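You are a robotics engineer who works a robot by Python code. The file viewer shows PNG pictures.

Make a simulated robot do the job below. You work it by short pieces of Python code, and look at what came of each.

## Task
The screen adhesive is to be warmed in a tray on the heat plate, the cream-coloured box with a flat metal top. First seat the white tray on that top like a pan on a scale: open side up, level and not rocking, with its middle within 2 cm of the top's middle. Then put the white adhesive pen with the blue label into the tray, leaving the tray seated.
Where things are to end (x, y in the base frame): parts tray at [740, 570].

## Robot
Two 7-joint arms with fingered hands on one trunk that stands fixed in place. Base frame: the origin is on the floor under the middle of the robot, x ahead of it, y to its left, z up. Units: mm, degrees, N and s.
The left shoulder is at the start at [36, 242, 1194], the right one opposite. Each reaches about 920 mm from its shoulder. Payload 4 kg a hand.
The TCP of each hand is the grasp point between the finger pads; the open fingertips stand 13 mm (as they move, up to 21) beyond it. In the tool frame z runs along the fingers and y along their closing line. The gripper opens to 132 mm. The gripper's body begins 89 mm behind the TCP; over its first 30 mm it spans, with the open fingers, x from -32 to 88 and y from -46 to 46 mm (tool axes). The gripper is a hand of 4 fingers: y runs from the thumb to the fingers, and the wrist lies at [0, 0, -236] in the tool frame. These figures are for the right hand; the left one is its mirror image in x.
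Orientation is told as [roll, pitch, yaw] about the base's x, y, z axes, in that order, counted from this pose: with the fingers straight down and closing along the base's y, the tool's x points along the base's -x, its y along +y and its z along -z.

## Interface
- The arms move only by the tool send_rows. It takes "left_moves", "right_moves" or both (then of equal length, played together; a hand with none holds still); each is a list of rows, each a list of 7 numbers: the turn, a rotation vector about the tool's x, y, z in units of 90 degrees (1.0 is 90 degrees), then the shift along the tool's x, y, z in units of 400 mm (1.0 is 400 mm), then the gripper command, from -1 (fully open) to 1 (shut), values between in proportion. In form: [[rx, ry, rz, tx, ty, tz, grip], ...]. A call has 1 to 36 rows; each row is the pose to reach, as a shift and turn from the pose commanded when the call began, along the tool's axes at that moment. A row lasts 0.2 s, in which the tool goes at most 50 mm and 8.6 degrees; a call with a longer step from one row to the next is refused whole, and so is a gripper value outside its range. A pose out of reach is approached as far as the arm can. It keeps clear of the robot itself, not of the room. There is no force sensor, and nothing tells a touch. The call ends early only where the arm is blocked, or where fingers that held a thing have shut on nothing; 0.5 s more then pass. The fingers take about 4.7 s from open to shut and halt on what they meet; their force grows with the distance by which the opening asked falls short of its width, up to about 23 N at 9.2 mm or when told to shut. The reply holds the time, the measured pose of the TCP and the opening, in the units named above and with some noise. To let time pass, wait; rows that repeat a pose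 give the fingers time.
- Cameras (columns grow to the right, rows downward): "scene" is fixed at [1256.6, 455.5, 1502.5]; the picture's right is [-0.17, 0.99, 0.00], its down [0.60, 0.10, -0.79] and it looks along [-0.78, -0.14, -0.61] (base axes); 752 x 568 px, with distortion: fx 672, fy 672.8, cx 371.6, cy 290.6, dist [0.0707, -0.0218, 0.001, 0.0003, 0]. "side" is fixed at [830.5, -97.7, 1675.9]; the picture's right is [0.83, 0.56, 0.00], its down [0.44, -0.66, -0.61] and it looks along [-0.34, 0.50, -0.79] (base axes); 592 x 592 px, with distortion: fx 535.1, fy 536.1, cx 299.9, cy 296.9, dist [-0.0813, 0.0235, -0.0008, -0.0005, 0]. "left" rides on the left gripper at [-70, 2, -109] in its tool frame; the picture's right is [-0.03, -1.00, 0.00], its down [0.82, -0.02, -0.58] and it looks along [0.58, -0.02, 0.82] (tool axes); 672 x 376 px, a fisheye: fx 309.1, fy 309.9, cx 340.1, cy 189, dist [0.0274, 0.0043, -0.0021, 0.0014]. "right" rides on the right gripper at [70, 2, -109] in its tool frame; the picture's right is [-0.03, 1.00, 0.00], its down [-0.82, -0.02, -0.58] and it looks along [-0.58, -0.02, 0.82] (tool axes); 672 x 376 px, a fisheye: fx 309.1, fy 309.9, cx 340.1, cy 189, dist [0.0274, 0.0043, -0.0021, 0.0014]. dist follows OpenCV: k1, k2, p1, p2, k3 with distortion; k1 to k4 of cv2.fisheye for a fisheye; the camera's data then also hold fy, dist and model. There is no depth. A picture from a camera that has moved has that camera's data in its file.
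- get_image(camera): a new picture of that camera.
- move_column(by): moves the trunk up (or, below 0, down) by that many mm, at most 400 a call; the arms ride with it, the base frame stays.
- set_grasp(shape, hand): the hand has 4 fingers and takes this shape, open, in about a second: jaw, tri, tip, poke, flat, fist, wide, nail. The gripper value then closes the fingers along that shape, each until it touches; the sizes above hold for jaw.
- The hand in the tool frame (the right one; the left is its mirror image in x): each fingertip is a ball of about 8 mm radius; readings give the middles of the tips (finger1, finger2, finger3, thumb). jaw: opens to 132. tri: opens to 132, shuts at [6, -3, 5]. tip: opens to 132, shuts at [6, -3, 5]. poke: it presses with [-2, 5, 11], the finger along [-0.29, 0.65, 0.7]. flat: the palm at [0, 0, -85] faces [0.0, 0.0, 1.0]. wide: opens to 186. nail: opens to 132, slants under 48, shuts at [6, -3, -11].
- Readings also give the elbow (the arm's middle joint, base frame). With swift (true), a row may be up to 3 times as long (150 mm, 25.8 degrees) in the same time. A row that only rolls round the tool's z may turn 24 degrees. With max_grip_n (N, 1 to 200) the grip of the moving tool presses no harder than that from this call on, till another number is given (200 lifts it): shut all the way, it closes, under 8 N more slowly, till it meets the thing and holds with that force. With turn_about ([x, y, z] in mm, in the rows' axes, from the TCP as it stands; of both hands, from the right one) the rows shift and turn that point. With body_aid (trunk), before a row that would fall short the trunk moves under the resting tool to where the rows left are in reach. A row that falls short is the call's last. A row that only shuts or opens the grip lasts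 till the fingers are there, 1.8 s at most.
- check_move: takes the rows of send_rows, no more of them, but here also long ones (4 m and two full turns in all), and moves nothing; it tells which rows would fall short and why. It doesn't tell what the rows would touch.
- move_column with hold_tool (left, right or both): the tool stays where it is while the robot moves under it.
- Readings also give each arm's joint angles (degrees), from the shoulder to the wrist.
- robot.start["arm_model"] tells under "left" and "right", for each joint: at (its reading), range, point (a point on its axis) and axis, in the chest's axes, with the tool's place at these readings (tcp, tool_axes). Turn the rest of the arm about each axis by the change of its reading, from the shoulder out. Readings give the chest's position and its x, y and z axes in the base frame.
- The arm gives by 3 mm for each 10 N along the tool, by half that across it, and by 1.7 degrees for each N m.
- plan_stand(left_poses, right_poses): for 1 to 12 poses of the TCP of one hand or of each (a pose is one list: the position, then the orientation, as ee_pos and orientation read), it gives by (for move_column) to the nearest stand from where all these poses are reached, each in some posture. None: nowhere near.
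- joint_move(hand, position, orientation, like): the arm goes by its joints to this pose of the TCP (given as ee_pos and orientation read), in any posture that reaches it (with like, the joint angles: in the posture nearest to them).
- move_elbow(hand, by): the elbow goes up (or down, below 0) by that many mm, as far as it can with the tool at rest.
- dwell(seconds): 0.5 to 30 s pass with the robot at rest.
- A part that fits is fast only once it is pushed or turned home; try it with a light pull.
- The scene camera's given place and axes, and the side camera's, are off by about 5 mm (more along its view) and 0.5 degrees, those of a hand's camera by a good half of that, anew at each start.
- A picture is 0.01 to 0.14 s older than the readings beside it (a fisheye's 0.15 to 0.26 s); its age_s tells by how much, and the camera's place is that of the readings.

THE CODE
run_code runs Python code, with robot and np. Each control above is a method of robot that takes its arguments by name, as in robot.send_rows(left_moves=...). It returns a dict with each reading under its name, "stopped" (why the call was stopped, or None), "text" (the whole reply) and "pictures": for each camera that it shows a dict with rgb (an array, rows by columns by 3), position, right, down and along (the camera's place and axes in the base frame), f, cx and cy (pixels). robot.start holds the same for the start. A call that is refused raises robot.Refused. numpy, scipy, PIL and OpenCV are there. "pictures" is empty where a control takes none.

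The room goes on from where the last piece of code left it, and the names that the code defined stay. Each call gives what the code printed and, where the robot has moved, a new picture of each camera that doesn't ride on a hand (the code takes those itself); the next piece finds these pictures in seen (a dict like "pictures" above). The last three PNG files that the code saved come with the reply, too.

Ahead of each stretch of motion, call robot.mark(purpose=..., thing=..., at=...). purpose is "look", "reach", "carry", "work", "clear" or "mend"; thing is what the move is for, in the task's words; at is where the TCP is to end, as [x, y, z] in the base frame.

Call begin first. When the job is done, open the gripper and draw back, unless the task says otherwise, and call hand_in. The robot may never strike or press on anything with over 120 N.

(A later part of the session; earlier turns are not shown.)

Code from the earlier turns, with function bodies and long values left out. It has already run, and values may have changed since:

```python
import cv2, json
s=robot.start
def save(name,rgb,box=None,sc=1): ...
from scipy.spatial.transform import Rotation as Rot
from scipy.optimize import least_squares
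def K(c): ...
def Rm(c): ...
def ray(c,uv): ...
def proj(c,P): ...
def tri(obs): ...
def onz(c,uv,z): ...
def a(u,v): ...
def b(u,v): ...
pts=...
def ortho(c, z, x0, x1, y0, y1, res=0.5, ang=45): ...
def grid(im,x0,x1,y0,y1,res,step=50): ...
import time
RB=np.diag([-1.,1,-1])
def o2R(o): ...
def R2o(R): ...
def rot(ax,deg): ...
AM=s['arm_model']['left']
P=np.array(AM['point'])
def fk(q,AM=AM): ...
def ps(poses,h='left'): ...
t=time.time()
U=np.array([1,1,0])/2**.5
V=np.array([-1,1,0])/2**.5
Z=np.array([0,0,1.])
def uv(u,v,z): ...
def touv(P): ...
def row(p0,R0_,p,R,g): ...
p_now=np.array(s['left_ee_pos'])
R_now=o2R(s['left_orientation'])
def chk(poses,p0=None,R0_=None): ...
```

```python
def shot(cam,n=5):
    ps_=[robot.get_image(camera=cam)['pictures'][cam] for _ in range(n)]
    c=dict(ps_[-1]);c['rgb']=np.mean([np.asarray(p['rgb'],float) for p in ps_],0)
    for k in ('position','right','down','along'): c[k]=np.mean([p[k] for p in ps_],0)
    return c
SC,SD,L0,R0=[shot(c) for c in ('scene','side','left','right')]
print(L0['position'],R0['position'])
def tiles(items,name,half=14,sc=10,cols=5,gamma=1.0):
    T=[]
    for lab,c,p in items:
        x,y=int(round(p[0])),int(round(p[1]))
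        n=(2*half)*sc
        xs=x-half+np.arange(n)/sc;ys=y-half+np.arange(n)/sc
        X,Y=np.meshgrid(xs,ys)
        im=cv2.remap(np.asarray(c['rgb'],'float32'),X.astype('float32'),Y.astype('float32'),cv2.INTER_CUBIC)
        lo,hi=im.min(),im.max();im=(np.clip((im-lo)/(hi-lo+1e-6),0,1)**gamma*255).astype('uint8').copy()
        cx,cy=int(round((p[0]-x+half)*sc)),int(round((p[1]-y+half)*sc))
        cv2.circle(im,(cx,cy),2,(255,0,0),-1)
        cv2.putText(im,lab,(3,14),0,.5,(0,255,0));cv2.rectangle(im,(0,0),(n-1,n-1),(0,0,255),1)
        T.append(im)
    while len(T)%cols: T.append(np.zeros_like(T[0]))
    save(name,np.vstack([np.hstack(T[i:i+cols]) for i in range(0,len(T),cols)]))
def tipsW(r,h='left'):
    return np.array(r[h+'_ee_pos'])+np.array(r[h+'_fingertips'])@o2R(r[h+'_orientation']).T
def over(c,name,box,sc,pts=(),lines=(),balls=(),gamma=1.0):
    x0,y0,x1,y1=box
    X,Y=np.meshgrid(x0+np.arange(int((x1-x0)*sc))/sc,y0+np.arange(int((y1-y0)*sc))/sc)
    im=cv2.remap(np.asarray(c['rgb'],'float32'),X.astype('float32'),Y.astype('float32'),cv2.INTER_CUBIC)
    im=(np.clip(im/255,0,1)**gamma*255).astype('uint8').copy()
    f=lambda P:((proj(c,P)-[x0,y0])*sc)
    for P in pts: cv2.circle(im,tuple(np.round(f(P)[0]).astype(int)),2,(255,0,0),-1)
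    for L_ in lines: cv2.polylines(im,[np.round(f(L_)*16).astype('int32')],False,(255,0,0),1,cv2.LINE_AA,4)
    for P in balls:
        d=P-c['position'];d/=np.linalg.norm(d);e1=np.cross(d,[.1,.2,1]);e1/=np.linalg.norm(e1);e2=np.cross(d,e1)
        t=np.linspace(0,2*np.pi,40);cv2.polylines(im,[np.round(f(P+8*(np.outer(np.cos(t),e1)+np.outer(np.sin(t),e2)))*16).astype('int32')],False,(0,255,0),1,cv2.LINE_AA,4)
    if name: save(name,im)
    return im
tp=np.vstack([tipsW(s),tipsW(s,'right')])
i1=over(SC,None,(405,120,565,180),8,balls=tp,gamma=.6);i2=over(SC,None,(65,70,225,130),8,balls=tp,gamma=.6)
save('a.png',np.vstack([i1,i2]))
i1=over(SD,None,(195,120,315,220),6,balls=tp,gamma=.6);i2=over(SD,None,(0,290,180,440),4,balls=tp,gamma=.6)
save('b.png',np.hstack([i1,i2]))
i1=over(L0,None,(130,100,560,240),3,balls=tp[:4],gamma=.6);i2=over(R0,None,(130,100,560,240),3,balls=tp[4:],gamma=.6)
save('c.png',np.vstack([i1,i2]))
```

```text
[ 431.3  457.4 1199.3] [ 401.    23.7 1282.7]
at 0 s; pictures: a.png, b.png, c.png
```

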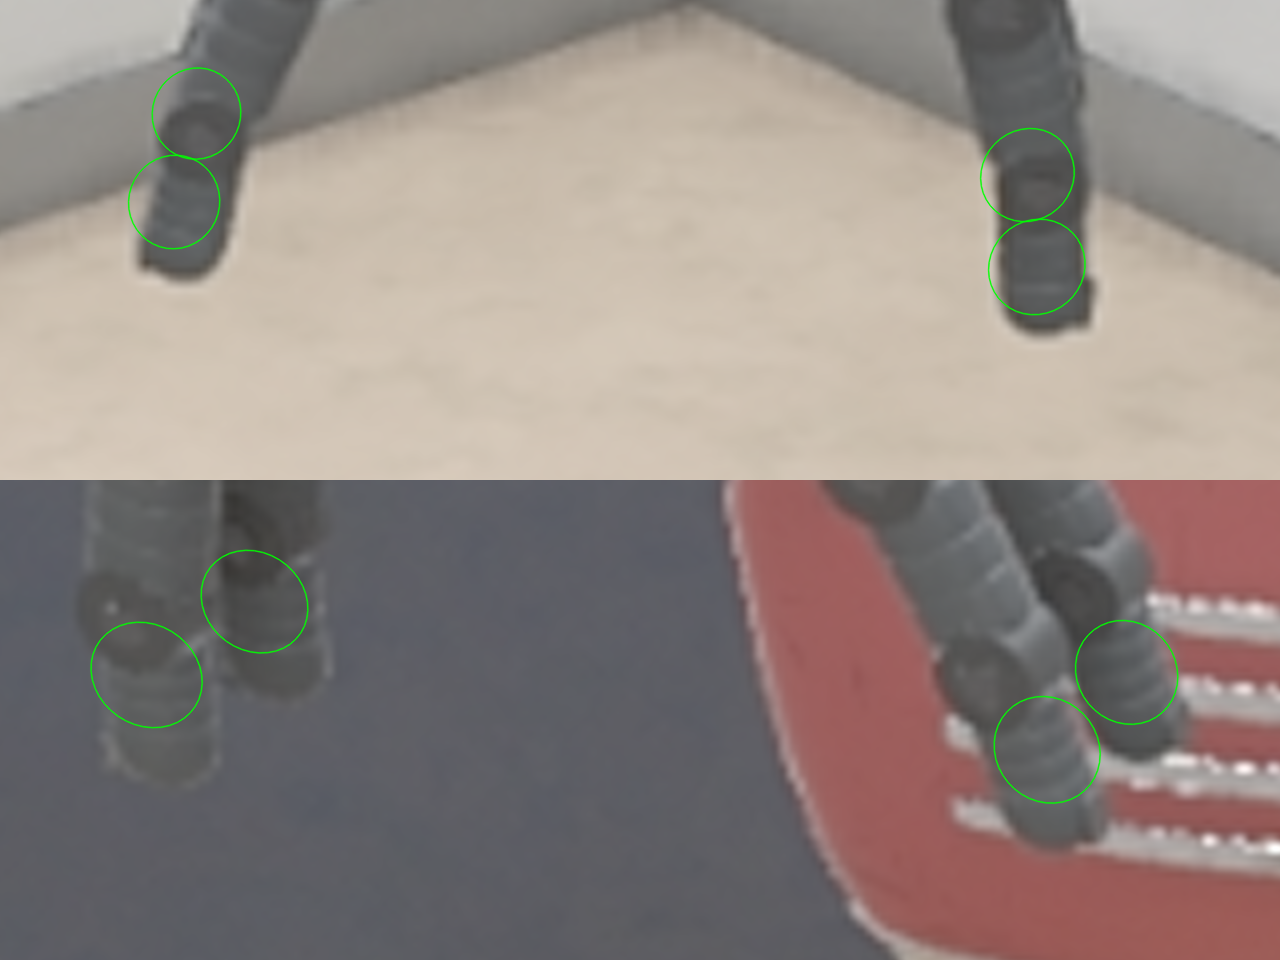

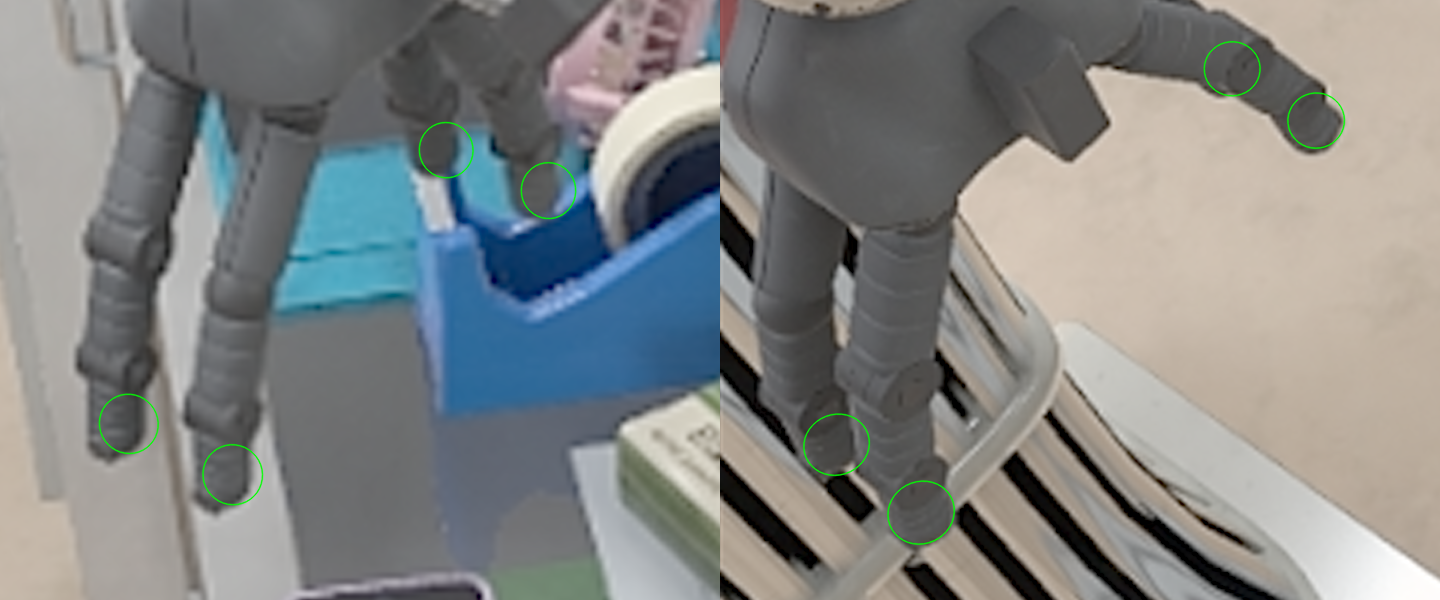

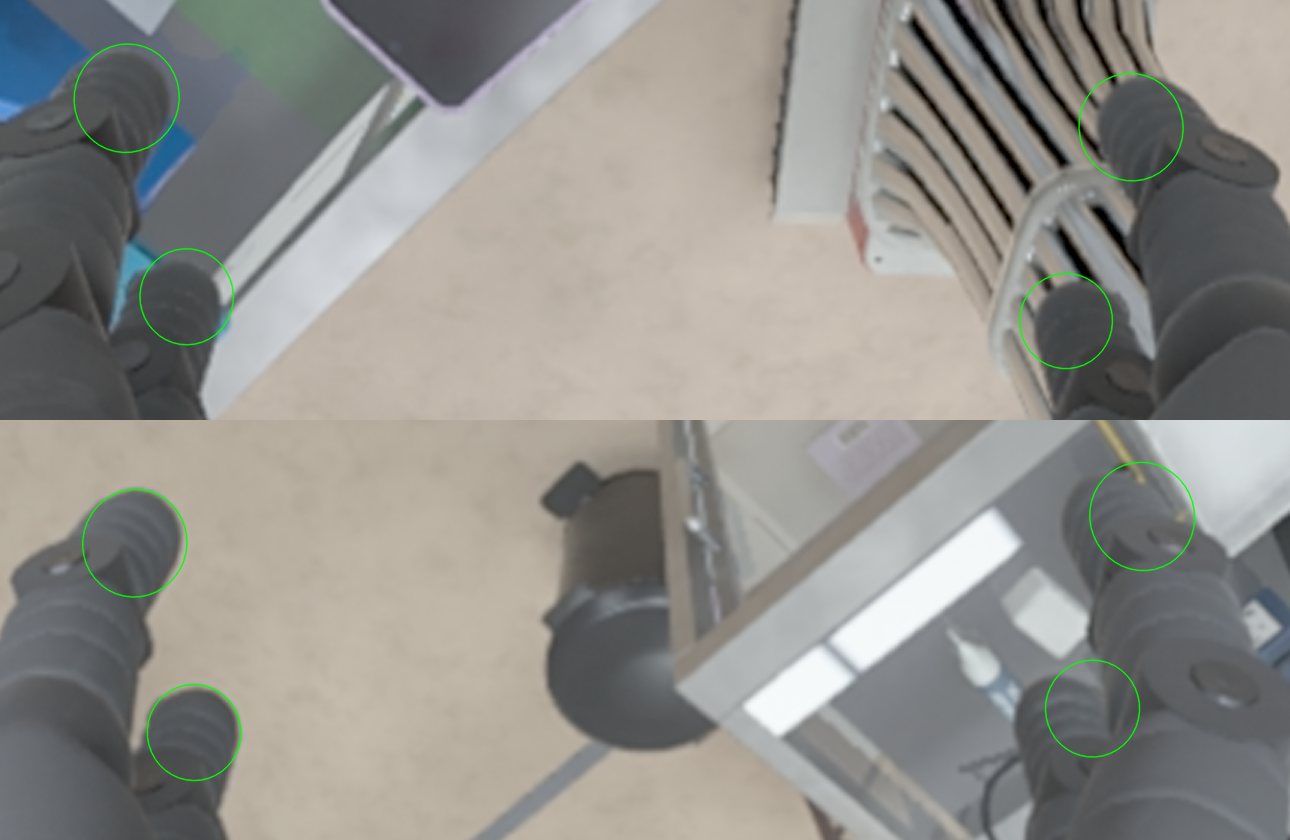

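```python
from scipy.spatial.transform import Slerp
from scipy.interpolate import CubicSpline
cmd={'p':p_now.copy(),'R':R_now.copy(),'w':132.}
def g(w): return float(np.clip(1-2*w/132,-1,1))
def ease(n): t=np.arange(1,n+1)/n;return (1-np.cos(np.pi*t))/2
def slerp(Ra,Rb,t): return Slerp([0,1],Rot.from_matrix([Ra,Rb]))(float(np.clip(t,0,1))).as_matrix()
def bez(P,t):
    P=[np.array(p,float) for p in P]
    while len(P)>1: P=[(1-t)*P[i]+t*P[i+1] for i in range(len(P)-1)]
    return P[0]
def rows_of(path): return [row(cmd['p'],cmd['R'],p,R,g(w)) for p,R,w in path]
def rep(r):
    print('stopped',r['stopped'],'t',r['clock']);print('tcp',r['left_ee_pos'],'uvz',touv(r['left_ee_pos']),'cmd',touv(cmd['p']),'ori',r['left_orientation'],R2o(cmd['R']),'open',r['left_opening'])
    print('tips',r['left_fingertips']);print(touv(tipsW(r)));print('q',r['left_joint angles'],'elbow',r['left_elbow'],'chest',r['chest position'])
log=[]
def go(path,**kw):
    r=robot.send_rows(left_moves=rows_of(path),**kw)
    cmd['p'],cmd['R'],cmd['w']=np.array(path[-1][0],float),path[-1][1],path[-1][2]
    log.append(r);rep(r);return r
RT=rot(-V,12)@o2R([0,0,-45])
pre=uv(551,-60,920)
n=18
path=[(bez([cmd['p'],pre+[0,0,70],pre],t),slerp(cmd['R'],RT,t),132+(30-132)*min(1,(i+1)/(n-1))) for i,t in enumerate(ease(n))]
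c=robot.check_move(left_moves=rows_of(path));print(c['text'])
if 'every row' in c['text']:
    robot.mark(purpose='reach',thing='white tray',at=[float(x) for x in uv(551,-60,860)])
    r1=go(path)
    L1=shot('left');SC1=shot('scene');SD1=shot('side')
    save('l.png',L1['rgb'],None,2)
```

```text
every row is in reach
left fingertips at the last pose, as now bent (base frame): [[495.0, 386.0, 931.0], [470.0, 411.0, 931.0], [368.0, 309.0, 900.0], [393.0, 284.0, 900.0]]
stopped None t 4.8
tcp [431.7, 347.4, 920.2] uvz [550.9 -59.6 920.2] cmd [551. -60. 920.] ori [11.9, 0.1, -44.9] [ 12.   0. -45.] open 30.2
tips [[-18.1, 22.4, 4.8], [18.5, 22.9, 4.7], [17.7, -23.7, 5.3], [-18.2, -23.1, 5.2]]
[[573.8 -77.7 920.1]
 [574.3 -41.1 920.4]
 [528.8 -41.9 910.2]
 [529.4 -77.8 910.3]]
q [57.9, 66.4, -55.7, 125.3, -112.6, 100.3, -82.9] elbow [181.2, 557.6, 1110.2] chest [17.3, 0.1, 1192.0]
at 5 s; pictures: scene, side, l.png
```

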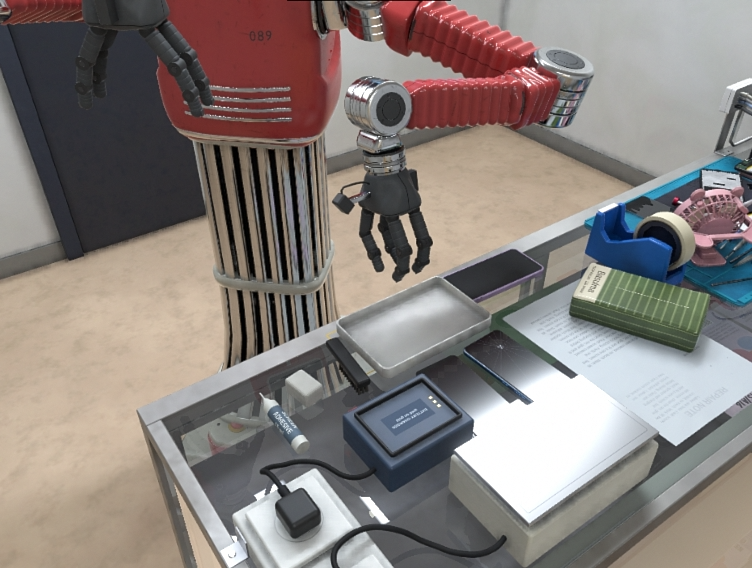

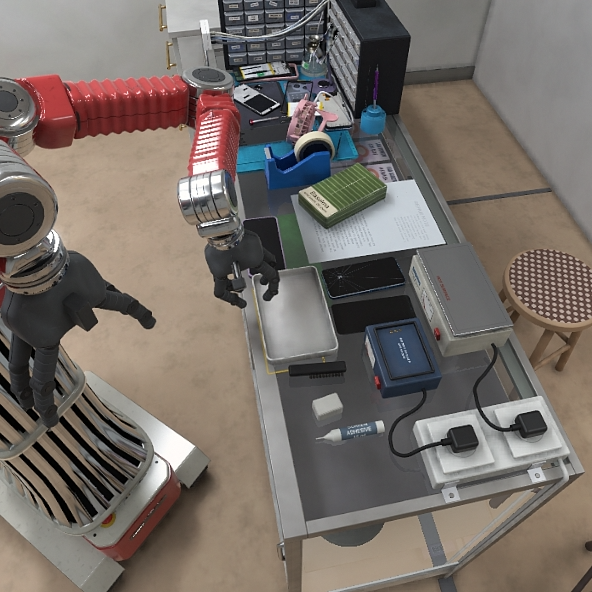

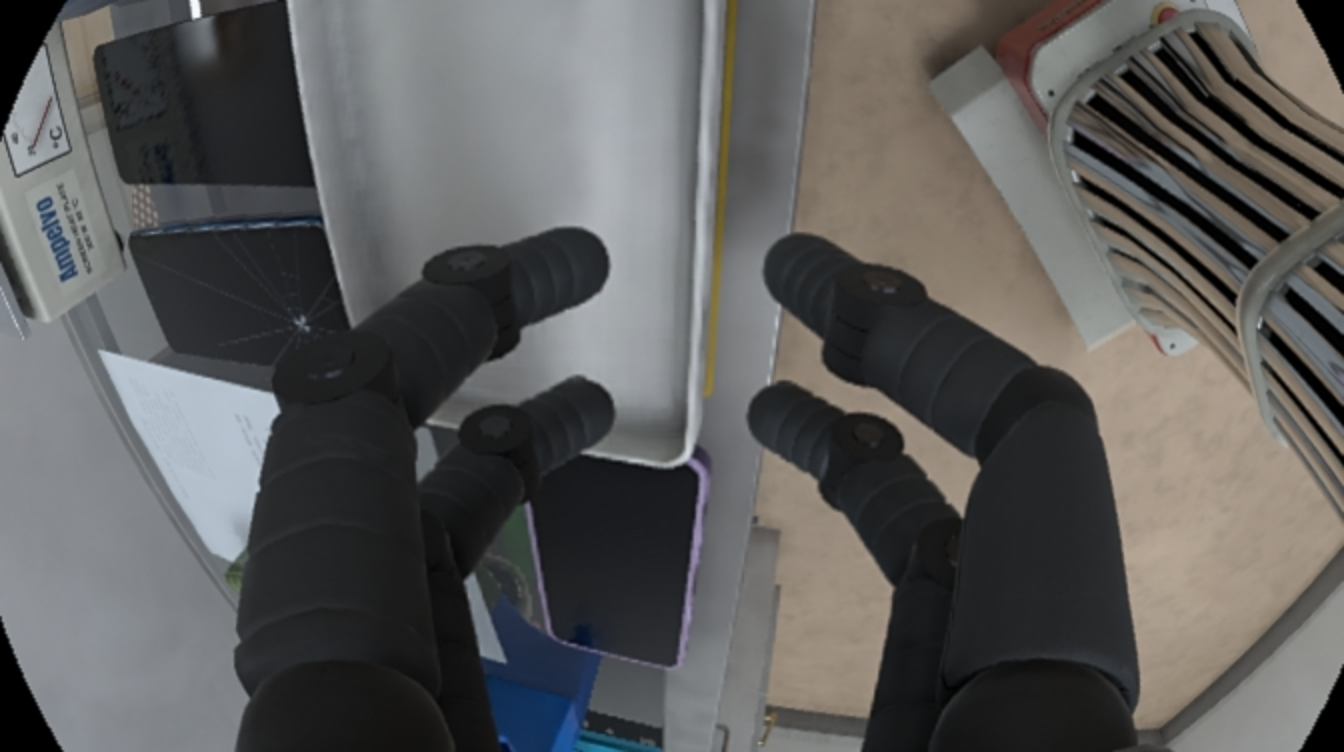

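```python
def h(u,v):return ((u+.5)/2-.5,(v+.5)/2-.5)
C={'SC':SC,'SD':SD,'L0':L0,'R0':R0,'L1':L1,'SC1':SC1,'SD1':SD1}
F={k:{'SC':pts[k][0],'SD':pts[k][1]} for k in ('plate1','plate2','plate3','plate4','pentip','crack','papercorner','paper2','yellow')}
F['crack'].update(L1=h(303,324),R0=h(1218,208))
F['papercorner'].update(R0=h(1235,129))
F['paper2'].update(L1=h(98,350),R0=h(1286,336))
F['paper3']={'SD':(290.5,195.5),'L0':h(360,222),'L1':h(507,663)}
F['yellow'].update(R0=h(986,184))
F['yend']={'R0':h(1156,42),'L1':h(709,396)}
F['pentip'].update(R0=h(893,339))
F['plate4'].update(L1=h(23,338))
F['plate3'].update(R0=h(1284,416))
it=[(k+' '+cn,C[cn],p) for k in F for cn,p in F[k].items()]
tiles(it[:15],'a.png');tiles(it[15:],'b.png')
tp1=tipsW(r1)
i1=over(SC1,None,(355,230,440,290),8,balls=tp1,gamma=.6);i2=over(SD1,None,(205,260,290,320),8,balls=tp1,gamma=.6)
i3=over(L1,None,(170,100,510,250),4,balls=tp1,gamma=.6)
save('c.png',np.vstack([np.hstack([i1,i2]),i3]))
```

```text
at 5 s; pictures: a.png, b.png, c.png
```

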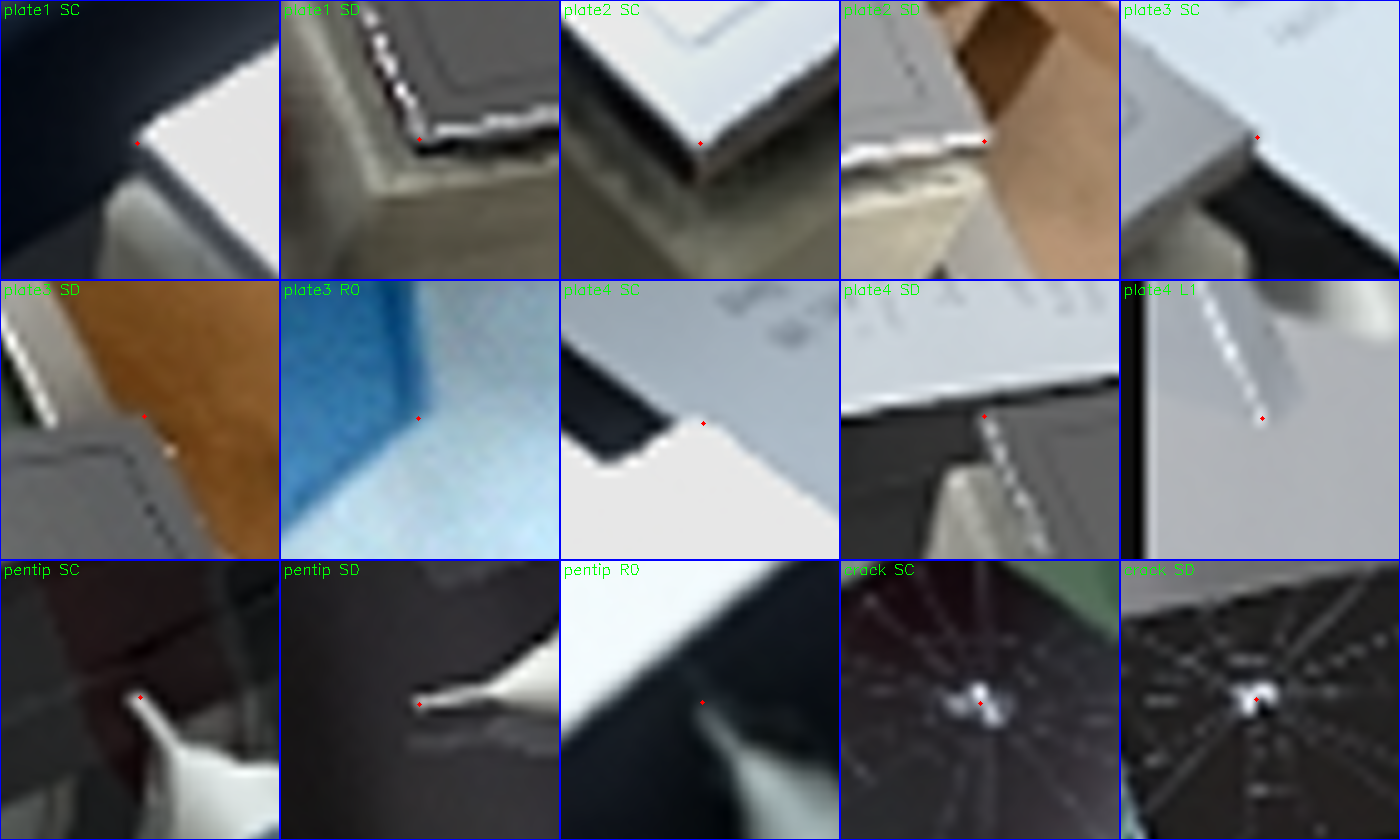

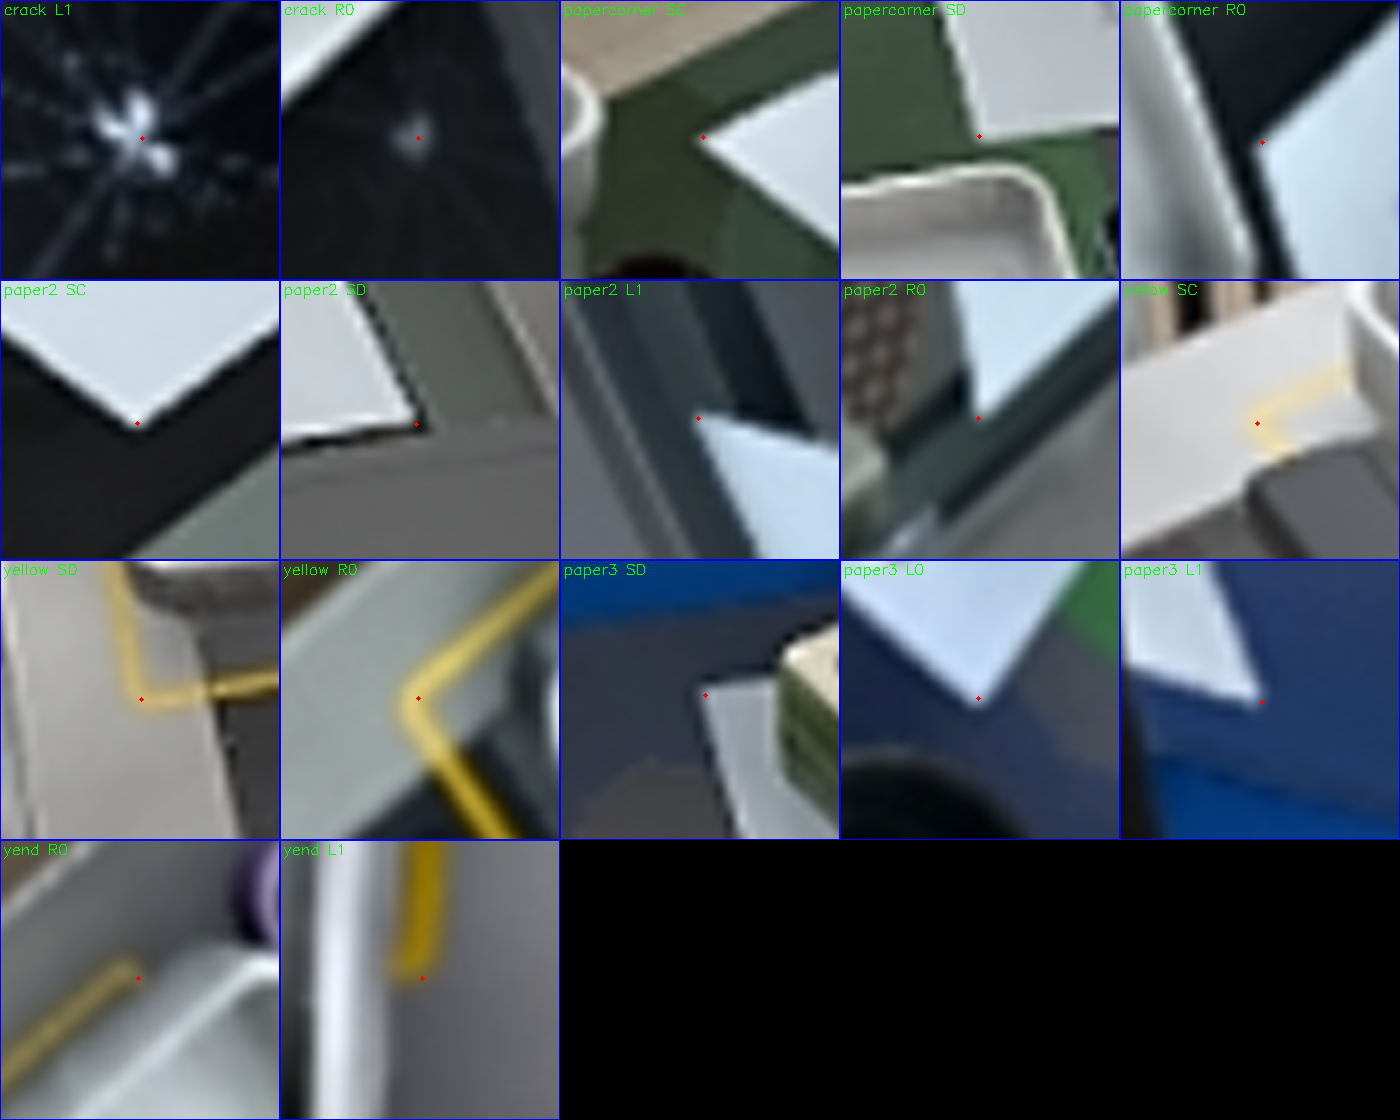

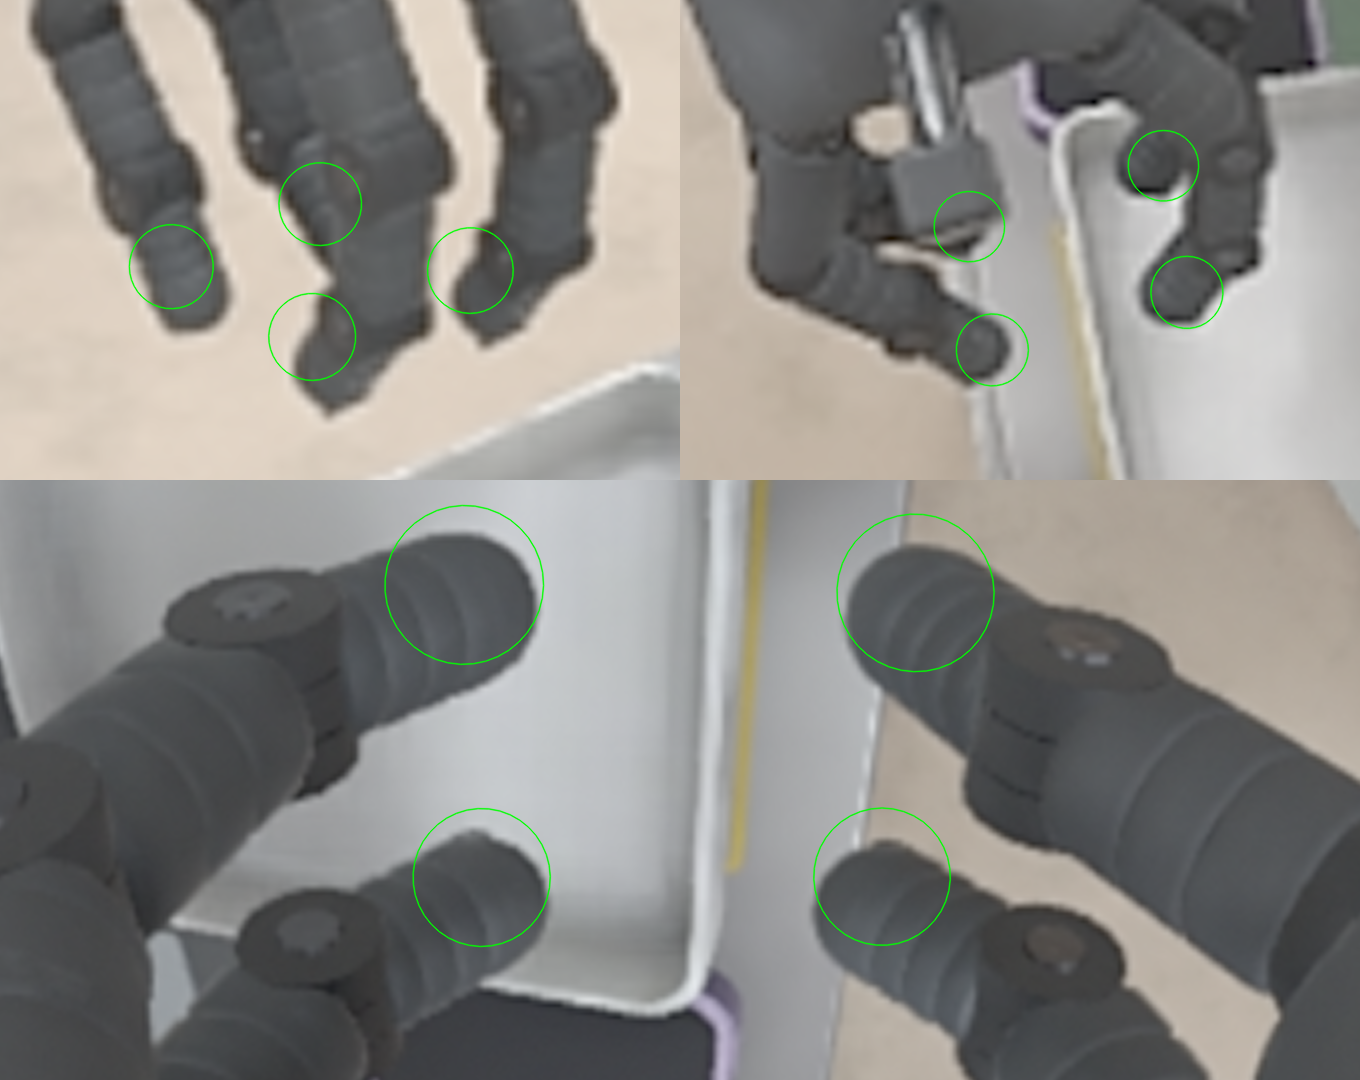

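```python
adj={('plate1','SC'):(-.1,-.4),('plate2','SC'):(0,.4),('plate3','SD'):(.2,0),('plate3','R0'):(1.0,-.3),('plate4','SC'):(-.6,-.7),('plate4','SD'):(0,.3),
('pentip','SC'):(-.6,-.1),('pentip','SD'):(-.3,-.2),('pentip','R0'):(-.4,.3),('crack','SC'):(-.2,0),('crack','SD'):(-.3,-.1),('crack','L1'):(-.4,-.1),('crack','R0'):(-.4,0),
('papercorner','SC'):(-.4,.4),('papercorner','SD'):(0,.4),('papercorner','R0'):(-.3,.3),('paper2','SC'):(0,.5),('paper2','SD'):(.1,-.2),('paper2','L1'):(-.3,-.4),('paper2','R0'):(0,.7),
('yellow','SC'):(-.4,-.4),('yellow','SD'):(-.4,.2),('yellow','R0'):(-.9,.2),('paper3','SD'):(-.4,-.6),('paper3','L0'):(.3,1.1),('paper3','L1'):(0,.3),('yend','R0'):(-.7,-1.1),('yend','L1'):(-.1,0)}
OBS=[(k,cn,np.array(p)+adj.get((k,cn),(0,0))) for k in F for cn,p in F[k].items()]
def nomtips(w,hand='left'):
    y=w/2+8;t=np.array([[-18,y,5],[18,y,5],[18,-y,5],[-18,-y,5.]])
    if hand=='right': t[:,0]*=-1
    return t
HP={'l0':(p_now,R_now,nomtips(132)),'r0':(np.array(s['right_ee_pos']),o2R(s['right_orientation']),nomtips(132,'right')),'l1':(np.array(r1['left_ee_pos']),o2R(r1['left_orientation']),nomtips(30))}
TO=[]
def addt(cn,hp,box,sc,off,d):
    for i,p in d.items(): TO.append((cn,hp,i,(np.array(p)-off)/sc+box))
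addt('SC','l1',(355,230),8,(0,0),{3:(190,295),0:(331,367),1:(491,298)})
addt('SD','l1',(205,260),8,(680,0),{3:(978,349),0:(1174,292),1:(1149,165)})
addt('L1','l1',(170,100),4,(0,480),{0:(465,606),1:(484,898),3:(917,617),2:(877,908)})
addt('SC','l0',(405,120),8,(0,0),{3:(186,240),0:(1042,294)})
addt('SC','r0',(65,70),8,(0,480),{2:(166,737),3:(280,655),1:(1050,802),0:(1136,718)})
addt('SD','l0',(195,120),6,(0,0),{2:(117,429),3:(223,480),1:(436,148),0:(538,190)})
addt('SD','r0',(0,290),4,(720,0),{3:(826,442),2:(915,514),1:(1314,126)})
addt('L0','l0',(130,100),3,(0,0),{0:(123,100),1:(175,305),3:(1146,125),2:(1078,323)})
addt('R0','r0',(130,100),3,(0,420),{3:(133,538),2:(194,730),0:(1111,519),1:(1058,720)})
mount={'SC':'SC','SD':'SD','L0':'L','L1':'L','R0':'R'}
def corr(c,x):
    d=dict(c);R=Rm(c);d['position']=c['position']+R.T@x[:3]
    R2=Rot.from_rotvec(np.radians(x[3:6])).as_matrix()@R;d['right'],d['down'],d['along']=R2;return d
groups={'table':['papercorner','paper2','paper3','yellow','yend'],'plate':['plate1','plate2','plate3','plate4']}
def BA():
    names=sorted({o[0] for o in OBS});ms=['SC','SD','L','R'];hc=[k for k in mount if mount[k] in 'LR'];hps=list(HP)
    P0=np.array([tri([(C[cn],p) for k2,cn,p in OBS if k2==k])[0] for k in names])
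    def unpack(x):
        M={m:x[6*i:6*i+6] for i,m in enumerate(ms)};o=24
        E={m:x[o+6*i:o+6*i+6] for i,m in enumerate(hc)};o+=6*len(hc)
        T={m:x[o+12*i:o+12*i+12].reshape(4,3) for i,m in enumerate(hps)};o+=12*len(hps)
        return M,E,T,dict(zip(names,x[o:].reshape(-1,3)))
    def res(x):
        M,E,T,P=unpack(x);cc={k:corr(C[k],M[mount[k]]+E.get(k,0)) for k in mount};r=[]
        for k,cn,p in OBS: r+=list((proj(cc[cn],P[k])[0]-p)/.5)
        for cn,hp,i,p in TO:
            p0,R,t=HP[hp];r+=list((proj(cc[cn],p0+R@(t[i]+T[hp][i]))[0]-p)/(1.2 if cn[0] in 'LR' else .6))
        for m in ms: r+=list(M[m]/([4,4,7,.4,.4,.4] if m[0]=='S' else [2,2,3,.3,.3,.3]))
        for m in hc: r+=list(E[m]/[.5,.5,.5,.1,.1,.1])
        for m in hps: r+=list((T[m]/[.7,1.5,.7]).ravel())
        for gname,ks in groups.items():
            z=np.array([P[k][2] for k in ks]);r+=list((z-z.mean())/.4)
        return np.array(r)
    x0=np.concatenate([np.zeros(24+6*len(hc)+12*len(hps)),P0.ravel()])
    so=least_squares(res,x0);M,E,T,P=unpack(so.x)
    sd=np.sqrt(np.diag(np.linalg.inv(so.jac.T@so.jac)));_,_,_,SP=unpack(sd)
    print('cost',2*so.cost,'dof',len(so.fun)-len(x0))
    for m in ms: print(m,np.round(M[m],2).tolist())
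    for k in names: print(k,touv(P[k]),SP[k])
    return M,E,T,P,{k:corr(C[k],M[mount[k]]+E.get(k,0)) for k in mount}
M,E,T,PP,CC=BA()
print(np.linalg.norm(PP['paper2']-PP['papercorner']),np.linalg.norm(PP['paper3']-PP['papercorner']))
print(T)
```

```text
cost 40.15250803273023 dof 102
SC [-1.87, 0.2, -1.4, -0.36, 0.11, -0.48]
SD [-1.1, -0.17, -1.5, -0.0, -0.28, -0.02]
L [-0.82, -1.82, 2.47, 0.02, -0.09, 0.07]
R [1.97, -0.1, -4.28, 0.04, -0.14, 0.38]
crack [728.4  -8.5 857.8] [0.7 0.9 0.9]
paper2 [975.4  43.5 850.2] [1.1 1.2 1. ]
paper3 [678.6 254.5 850.1] [1.1 1.3 1. ]
papercorner [677.5  44.4 850.1] [1.  0.9 0.9]
pentip [ 609.9 -329.9  858.9] [0.9 0.8 1.1]
plate1 [ 870.9 -224.7  926.5] [1. 1. 1.]
plate2 [ 979.4 -224.1  926.4] [1.1 1.1 1. ]
plate3 [980.7 -25.9 926.6] [1.1 1.1 1. ]
plate4 [871.5 -26.  926.6] [0.9 1.  0.9]
yellow [ 554.7 -191.7  850.1] [0.8 0.7 0.9]
yend [554.6   2.6 850.2] [0.7 0.8 1. ]
297.98546582766136 210.15978178243864
{'l0': array([[-0.4, -0.1,  0.1],
       [ 0.2,  0.3, -0.2],
       [-0.1, -0.7,  0.2],
       [-0.6, -0.4,  0.3]]), 'r0': array([[ 0.1, -0.3,  0.4],
       [-0.9, -0.3,  0. ],
       [ 0.1, -0.4, -0.1],
       [ 0.4, -0.1,  0.1]]), 'l1': array([[ 0.1, -0.4, -0.1],
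       [ 0.5, -0.1, -0.3],
       [ 0.4,  0.6, -0.3],
       [ 0.1,  0.6, -0.3]])}
at 5 s; pictures: none, as the robot has not moved
```

```python
def rrect(a_,b_,rc,n=14):
    P=[]
    for k,(sx,sy) in enumerate(((1,1),(-1,1),(-1,-1),(1,-1))):
        for t in np.linspace(0,np.pi/2,5): P.append([sx*(a_-rc)+rc*np.cos(t+k*np.pi/2),sy*(b_-rc)+rc*np.sin(t+k*np.pi/2),0])
    P=np.array(P);Q=[]
    for k in range(4):
        Q+=list(P[5*k:5*k+5]);A=P[5*k+4];B=P[(5*k+5)%20]
        Q+=[A+(B-A)*t for t in np.linspace(0,1,n+2)[1:-1]]
    return np.array(Q)
TB=np.array([U,V,Z]).T
def rim(x):
    u,v,z,ru,rv,rz,a_,b_,rc=x
    return (rrect(a_,b_,rc)@Rot.from_rotvec(np.radians([ru,rv,rz])).as_matrix().T+[u,v,z])@TB.T
from scipy.ndimage import map_coordinates,gaussian_filter1d
def ridge(c,x,rng_mm=4,thr=4):
    P=rim(x);q=proj(c,P);t=np.roll(q,-1,0)-np.roll(q,1,0);t/=np.linalg.norm(t,axis=1)[:,None];nr=np.c_[-t[:,1],t[:,0]]
    G=np.asarray(c['rgb'],float).min(2);out=[]
    for i in range(len(P)):
        if not(4<q[i,0]<G.shape[1]-4 and 4<q[i,1]<G.shape[0]-4): continue
        k=c['f']/np.linalg.norm(P[i]-c['position'])
        ss=np.arange(-rng_mm*k-4,rng_mm*k+4,.1)
        pr=np.mean([map_coordinates(G,[q[i,1]+ss*nr[i,1]+d*t[i,1],q[i,0]+ss*nr[i,0]+d*t[i,0]],order=1) for d in (-1,0,1)],0)
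        pr=gaussian_filter1d(pr,4);w=int(max(1.6,2.0*k)*10)
        sc_=np.minimum(pr-np.roll(pr,w),pr-np.roll(pr,-w));sc_[np.abs(ss)>rng_mm*k]=-99
        j=np.argmax(sc_)
        if sc_[j]>thr and pr[j]>130:
            # centre between the two flanks
            gr=np.gradient(pr);l=max(0,j-w)+np.argmax(gr[max(0,j-w):j+1]);r_=j+np.argmin(gr[j:j+w+1])
            out.append((i,q[i]+nr[i]*(ss[l]+ss[r_])/2,nr[i]))
    return out
def fitrim(cams,x,free,its=(5,3,2)):
    x=np.array(x,float)
    for rg in its:
        D=[(c,ridge(c,x,rg)) for c in cams]
        def res(y):
            xx=x.copy();xx[free]=y;P=rim(xx);r=[]
            for c,o in D:
                q=proj(c,P);r+=[(q[i]-p)@n_ for i,p,n_ in o]
            return np.array(r)
        so=least_squares(res,x[free],loss='cauchy',f_scale=.5);x[free]=so.x
    print([len(o) for c,o in D],'med',np.median(np.abs(so.fun)),np.round(x,2).tolist());return x
for k in ('tray1','tray2','tray3','tray4','penend'): print(k,touv(tri([(CC['SC'],pts[k][0]),(CC['SD'],pts[k][1])])[0]))
xt=fitrim([CC[k] for k in CC],[620,-79,870,0,0,0,64,99,11],[0,1,2,5,6,7,8])
cl=lambda P:np.vstack([P,P[:1]])
ln=[cl(rim(xt))]
save('a.png',np.hstack([over(CC['SC'],None,(325,265,500,390),5,lines=ln),over(CC['SD'],None,(240,255,350,380),5,lines=ln)]))
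save('b.png',np.hstack([over(CC['L1'],None,(130,0,400,250),3,lines=ln),over(CC['R0'],None,(490,5,630,155),5,lines=ln)]))
over(CC['L0'],'c.png',(330,0,480,70),8,lines=ln);
```

```text
tray1 [ 560.6 -175.4  869.3]
tray2 [ 681.4 -175.9  871.1]
tray3 [682.4  13.9 872.7]
tray4 [559.3  15.8 870.7]
penend [ 723.6 -332.2  862.3]
[54, 71, 16, 29, 57] med 0.12415244618141036 [620.36, -79.9, 871.89, 0.0, 0.0, -0.12, 63.55, 98.28, 10.99]
at 5 s; pictures: a.png, b.png, c.png
```

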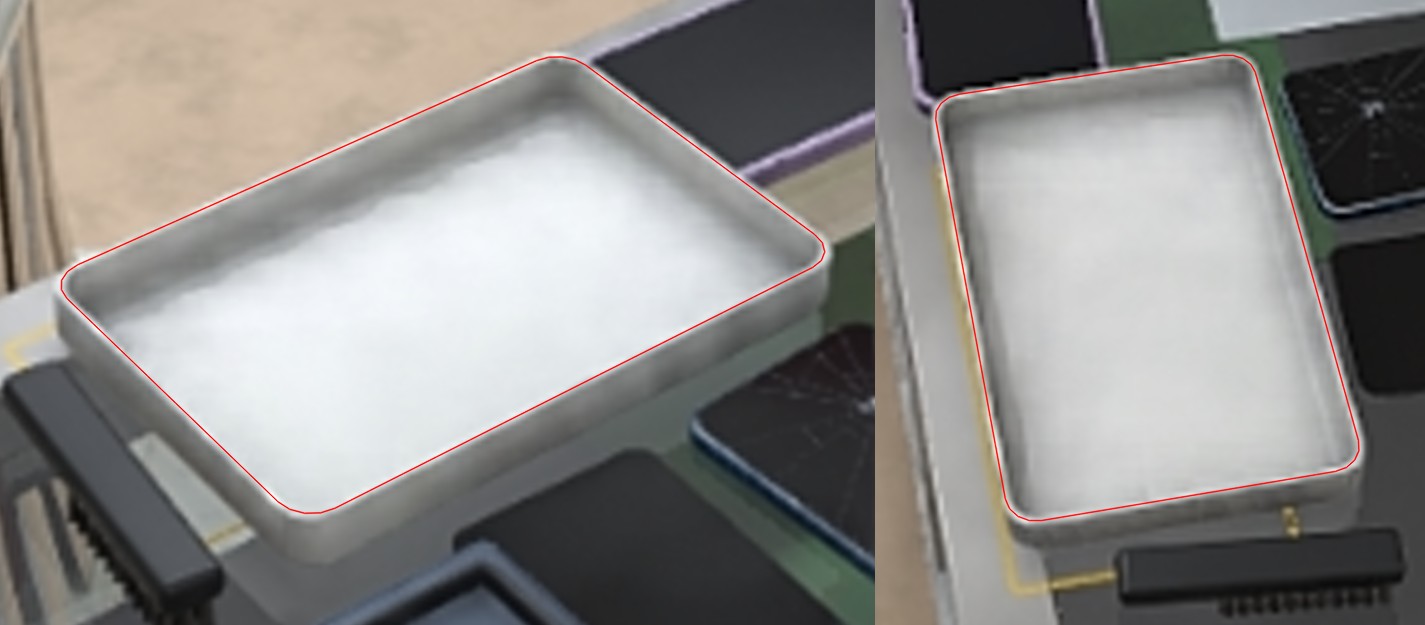

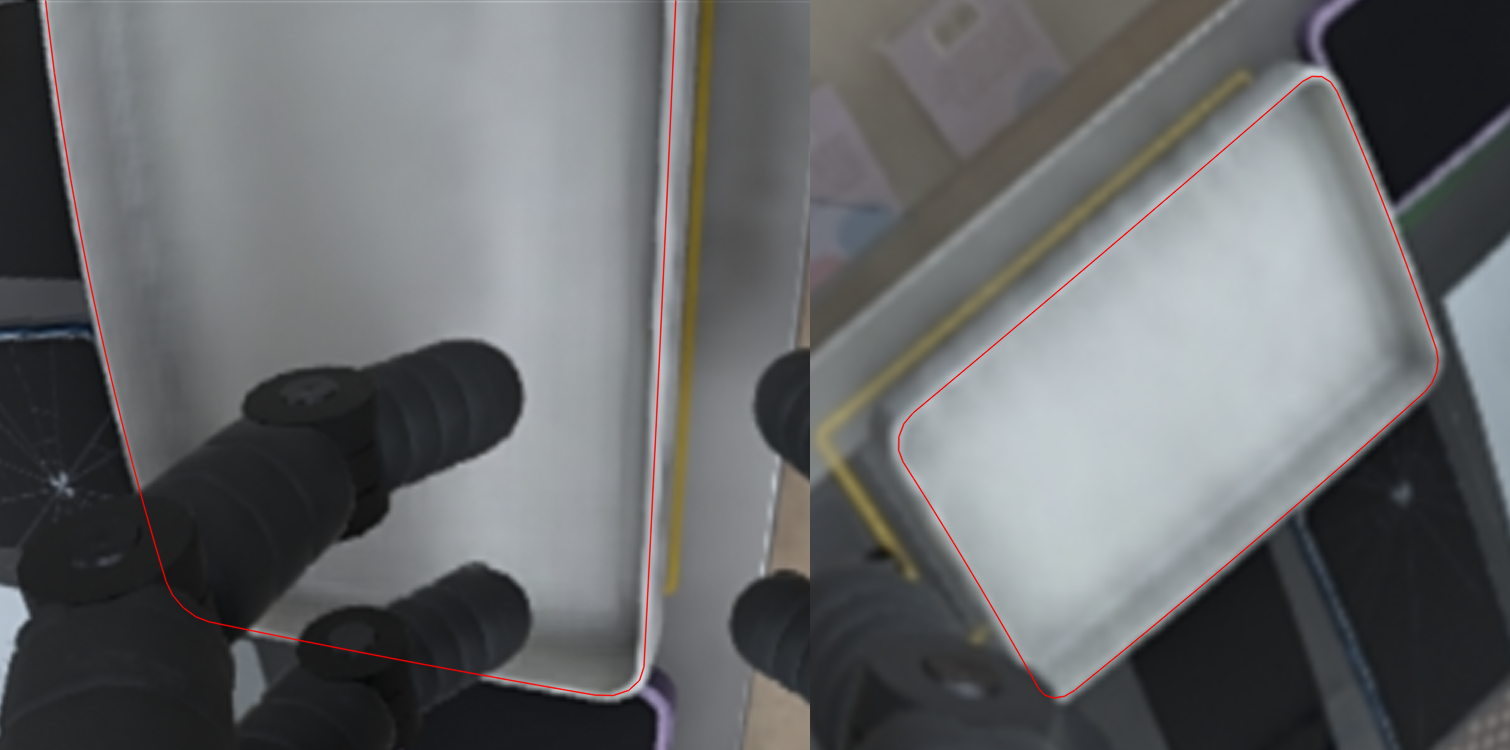

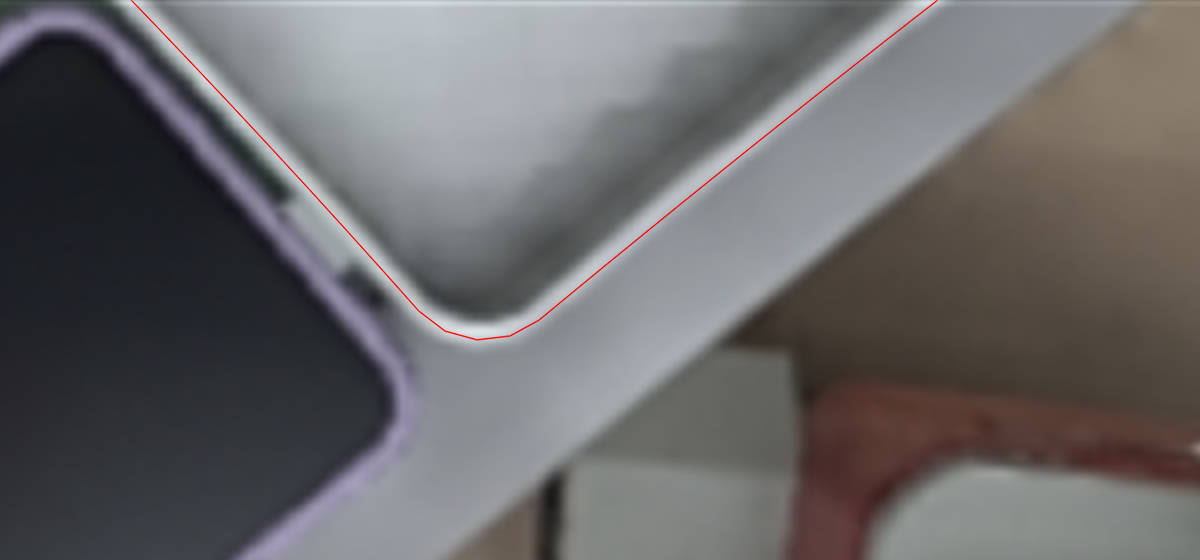

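```python
gp=uv(555.8,-80,867.6)
top=gp+[0,0,1.6]
n=8
path=[(bez([cmd['p'],top+[0,0,32],top+[0,0,22],top],t),RT,30+(18-30)*t) for t in ease(n)]
path+=[(gp+[0,0,.8],RT,10),(gp,RT,3),(gp,RT,0)]
robot.mark(purpose='reach',thing='white tray',at=[float(x) for x in gp])
r2=go(path)
def shots(n=3): return corr(shot('scene',n),M['SC']),corr(shot('side',n),M['SD']),corr(shot('left',n),M['L'])
S2=shots()
x2=fitrim(S2,xt,[0,1,2,3,4,5])
over(S2[2],'l.png',(0,0,672,376),2,lines=[cl(rim(xt))]);
save('a.png',np.hstack([over(S2[0],None,(325,250,500,390),5),over(S2[1],None,(220,250,350,390),5)]))
```

```text
stopped None t 8.4
tcp [447.2, 335.9, 868.0] uvz [553.7 -78.7 868. ] cmd [555.8 -80.  867.6] ori [11.9, 0.1, -44.9] [ 12.   0. -45.] open 6.0
tips [[-18.3, 5.8, 2.7], [18.4, 6.5, 2.8], [18.0, -6.7, 2.1], [-18.3, -7.7, 4.0]]
[[560.  -97.  866.5]
 [560.6 -60.3 866.6]
 [547.6 -60.7 864.6]
 [547.1 -97.  862.5]]
q [54.3, 62.3, -59.3, 120.4, -119.2, 95.8, -83.2] elbow [192.5, 544.3, 1086.2] chest [17.4, 0.2, 1192.0]
[68, 46, 34] med 0.18284281448082146 [617.61, -80.57, 873.28, 0.45, -1.03, -0.96, 63.55, 98.28, 10.99]
at 8 s; pictures: scene, side, l.png, a.png
```

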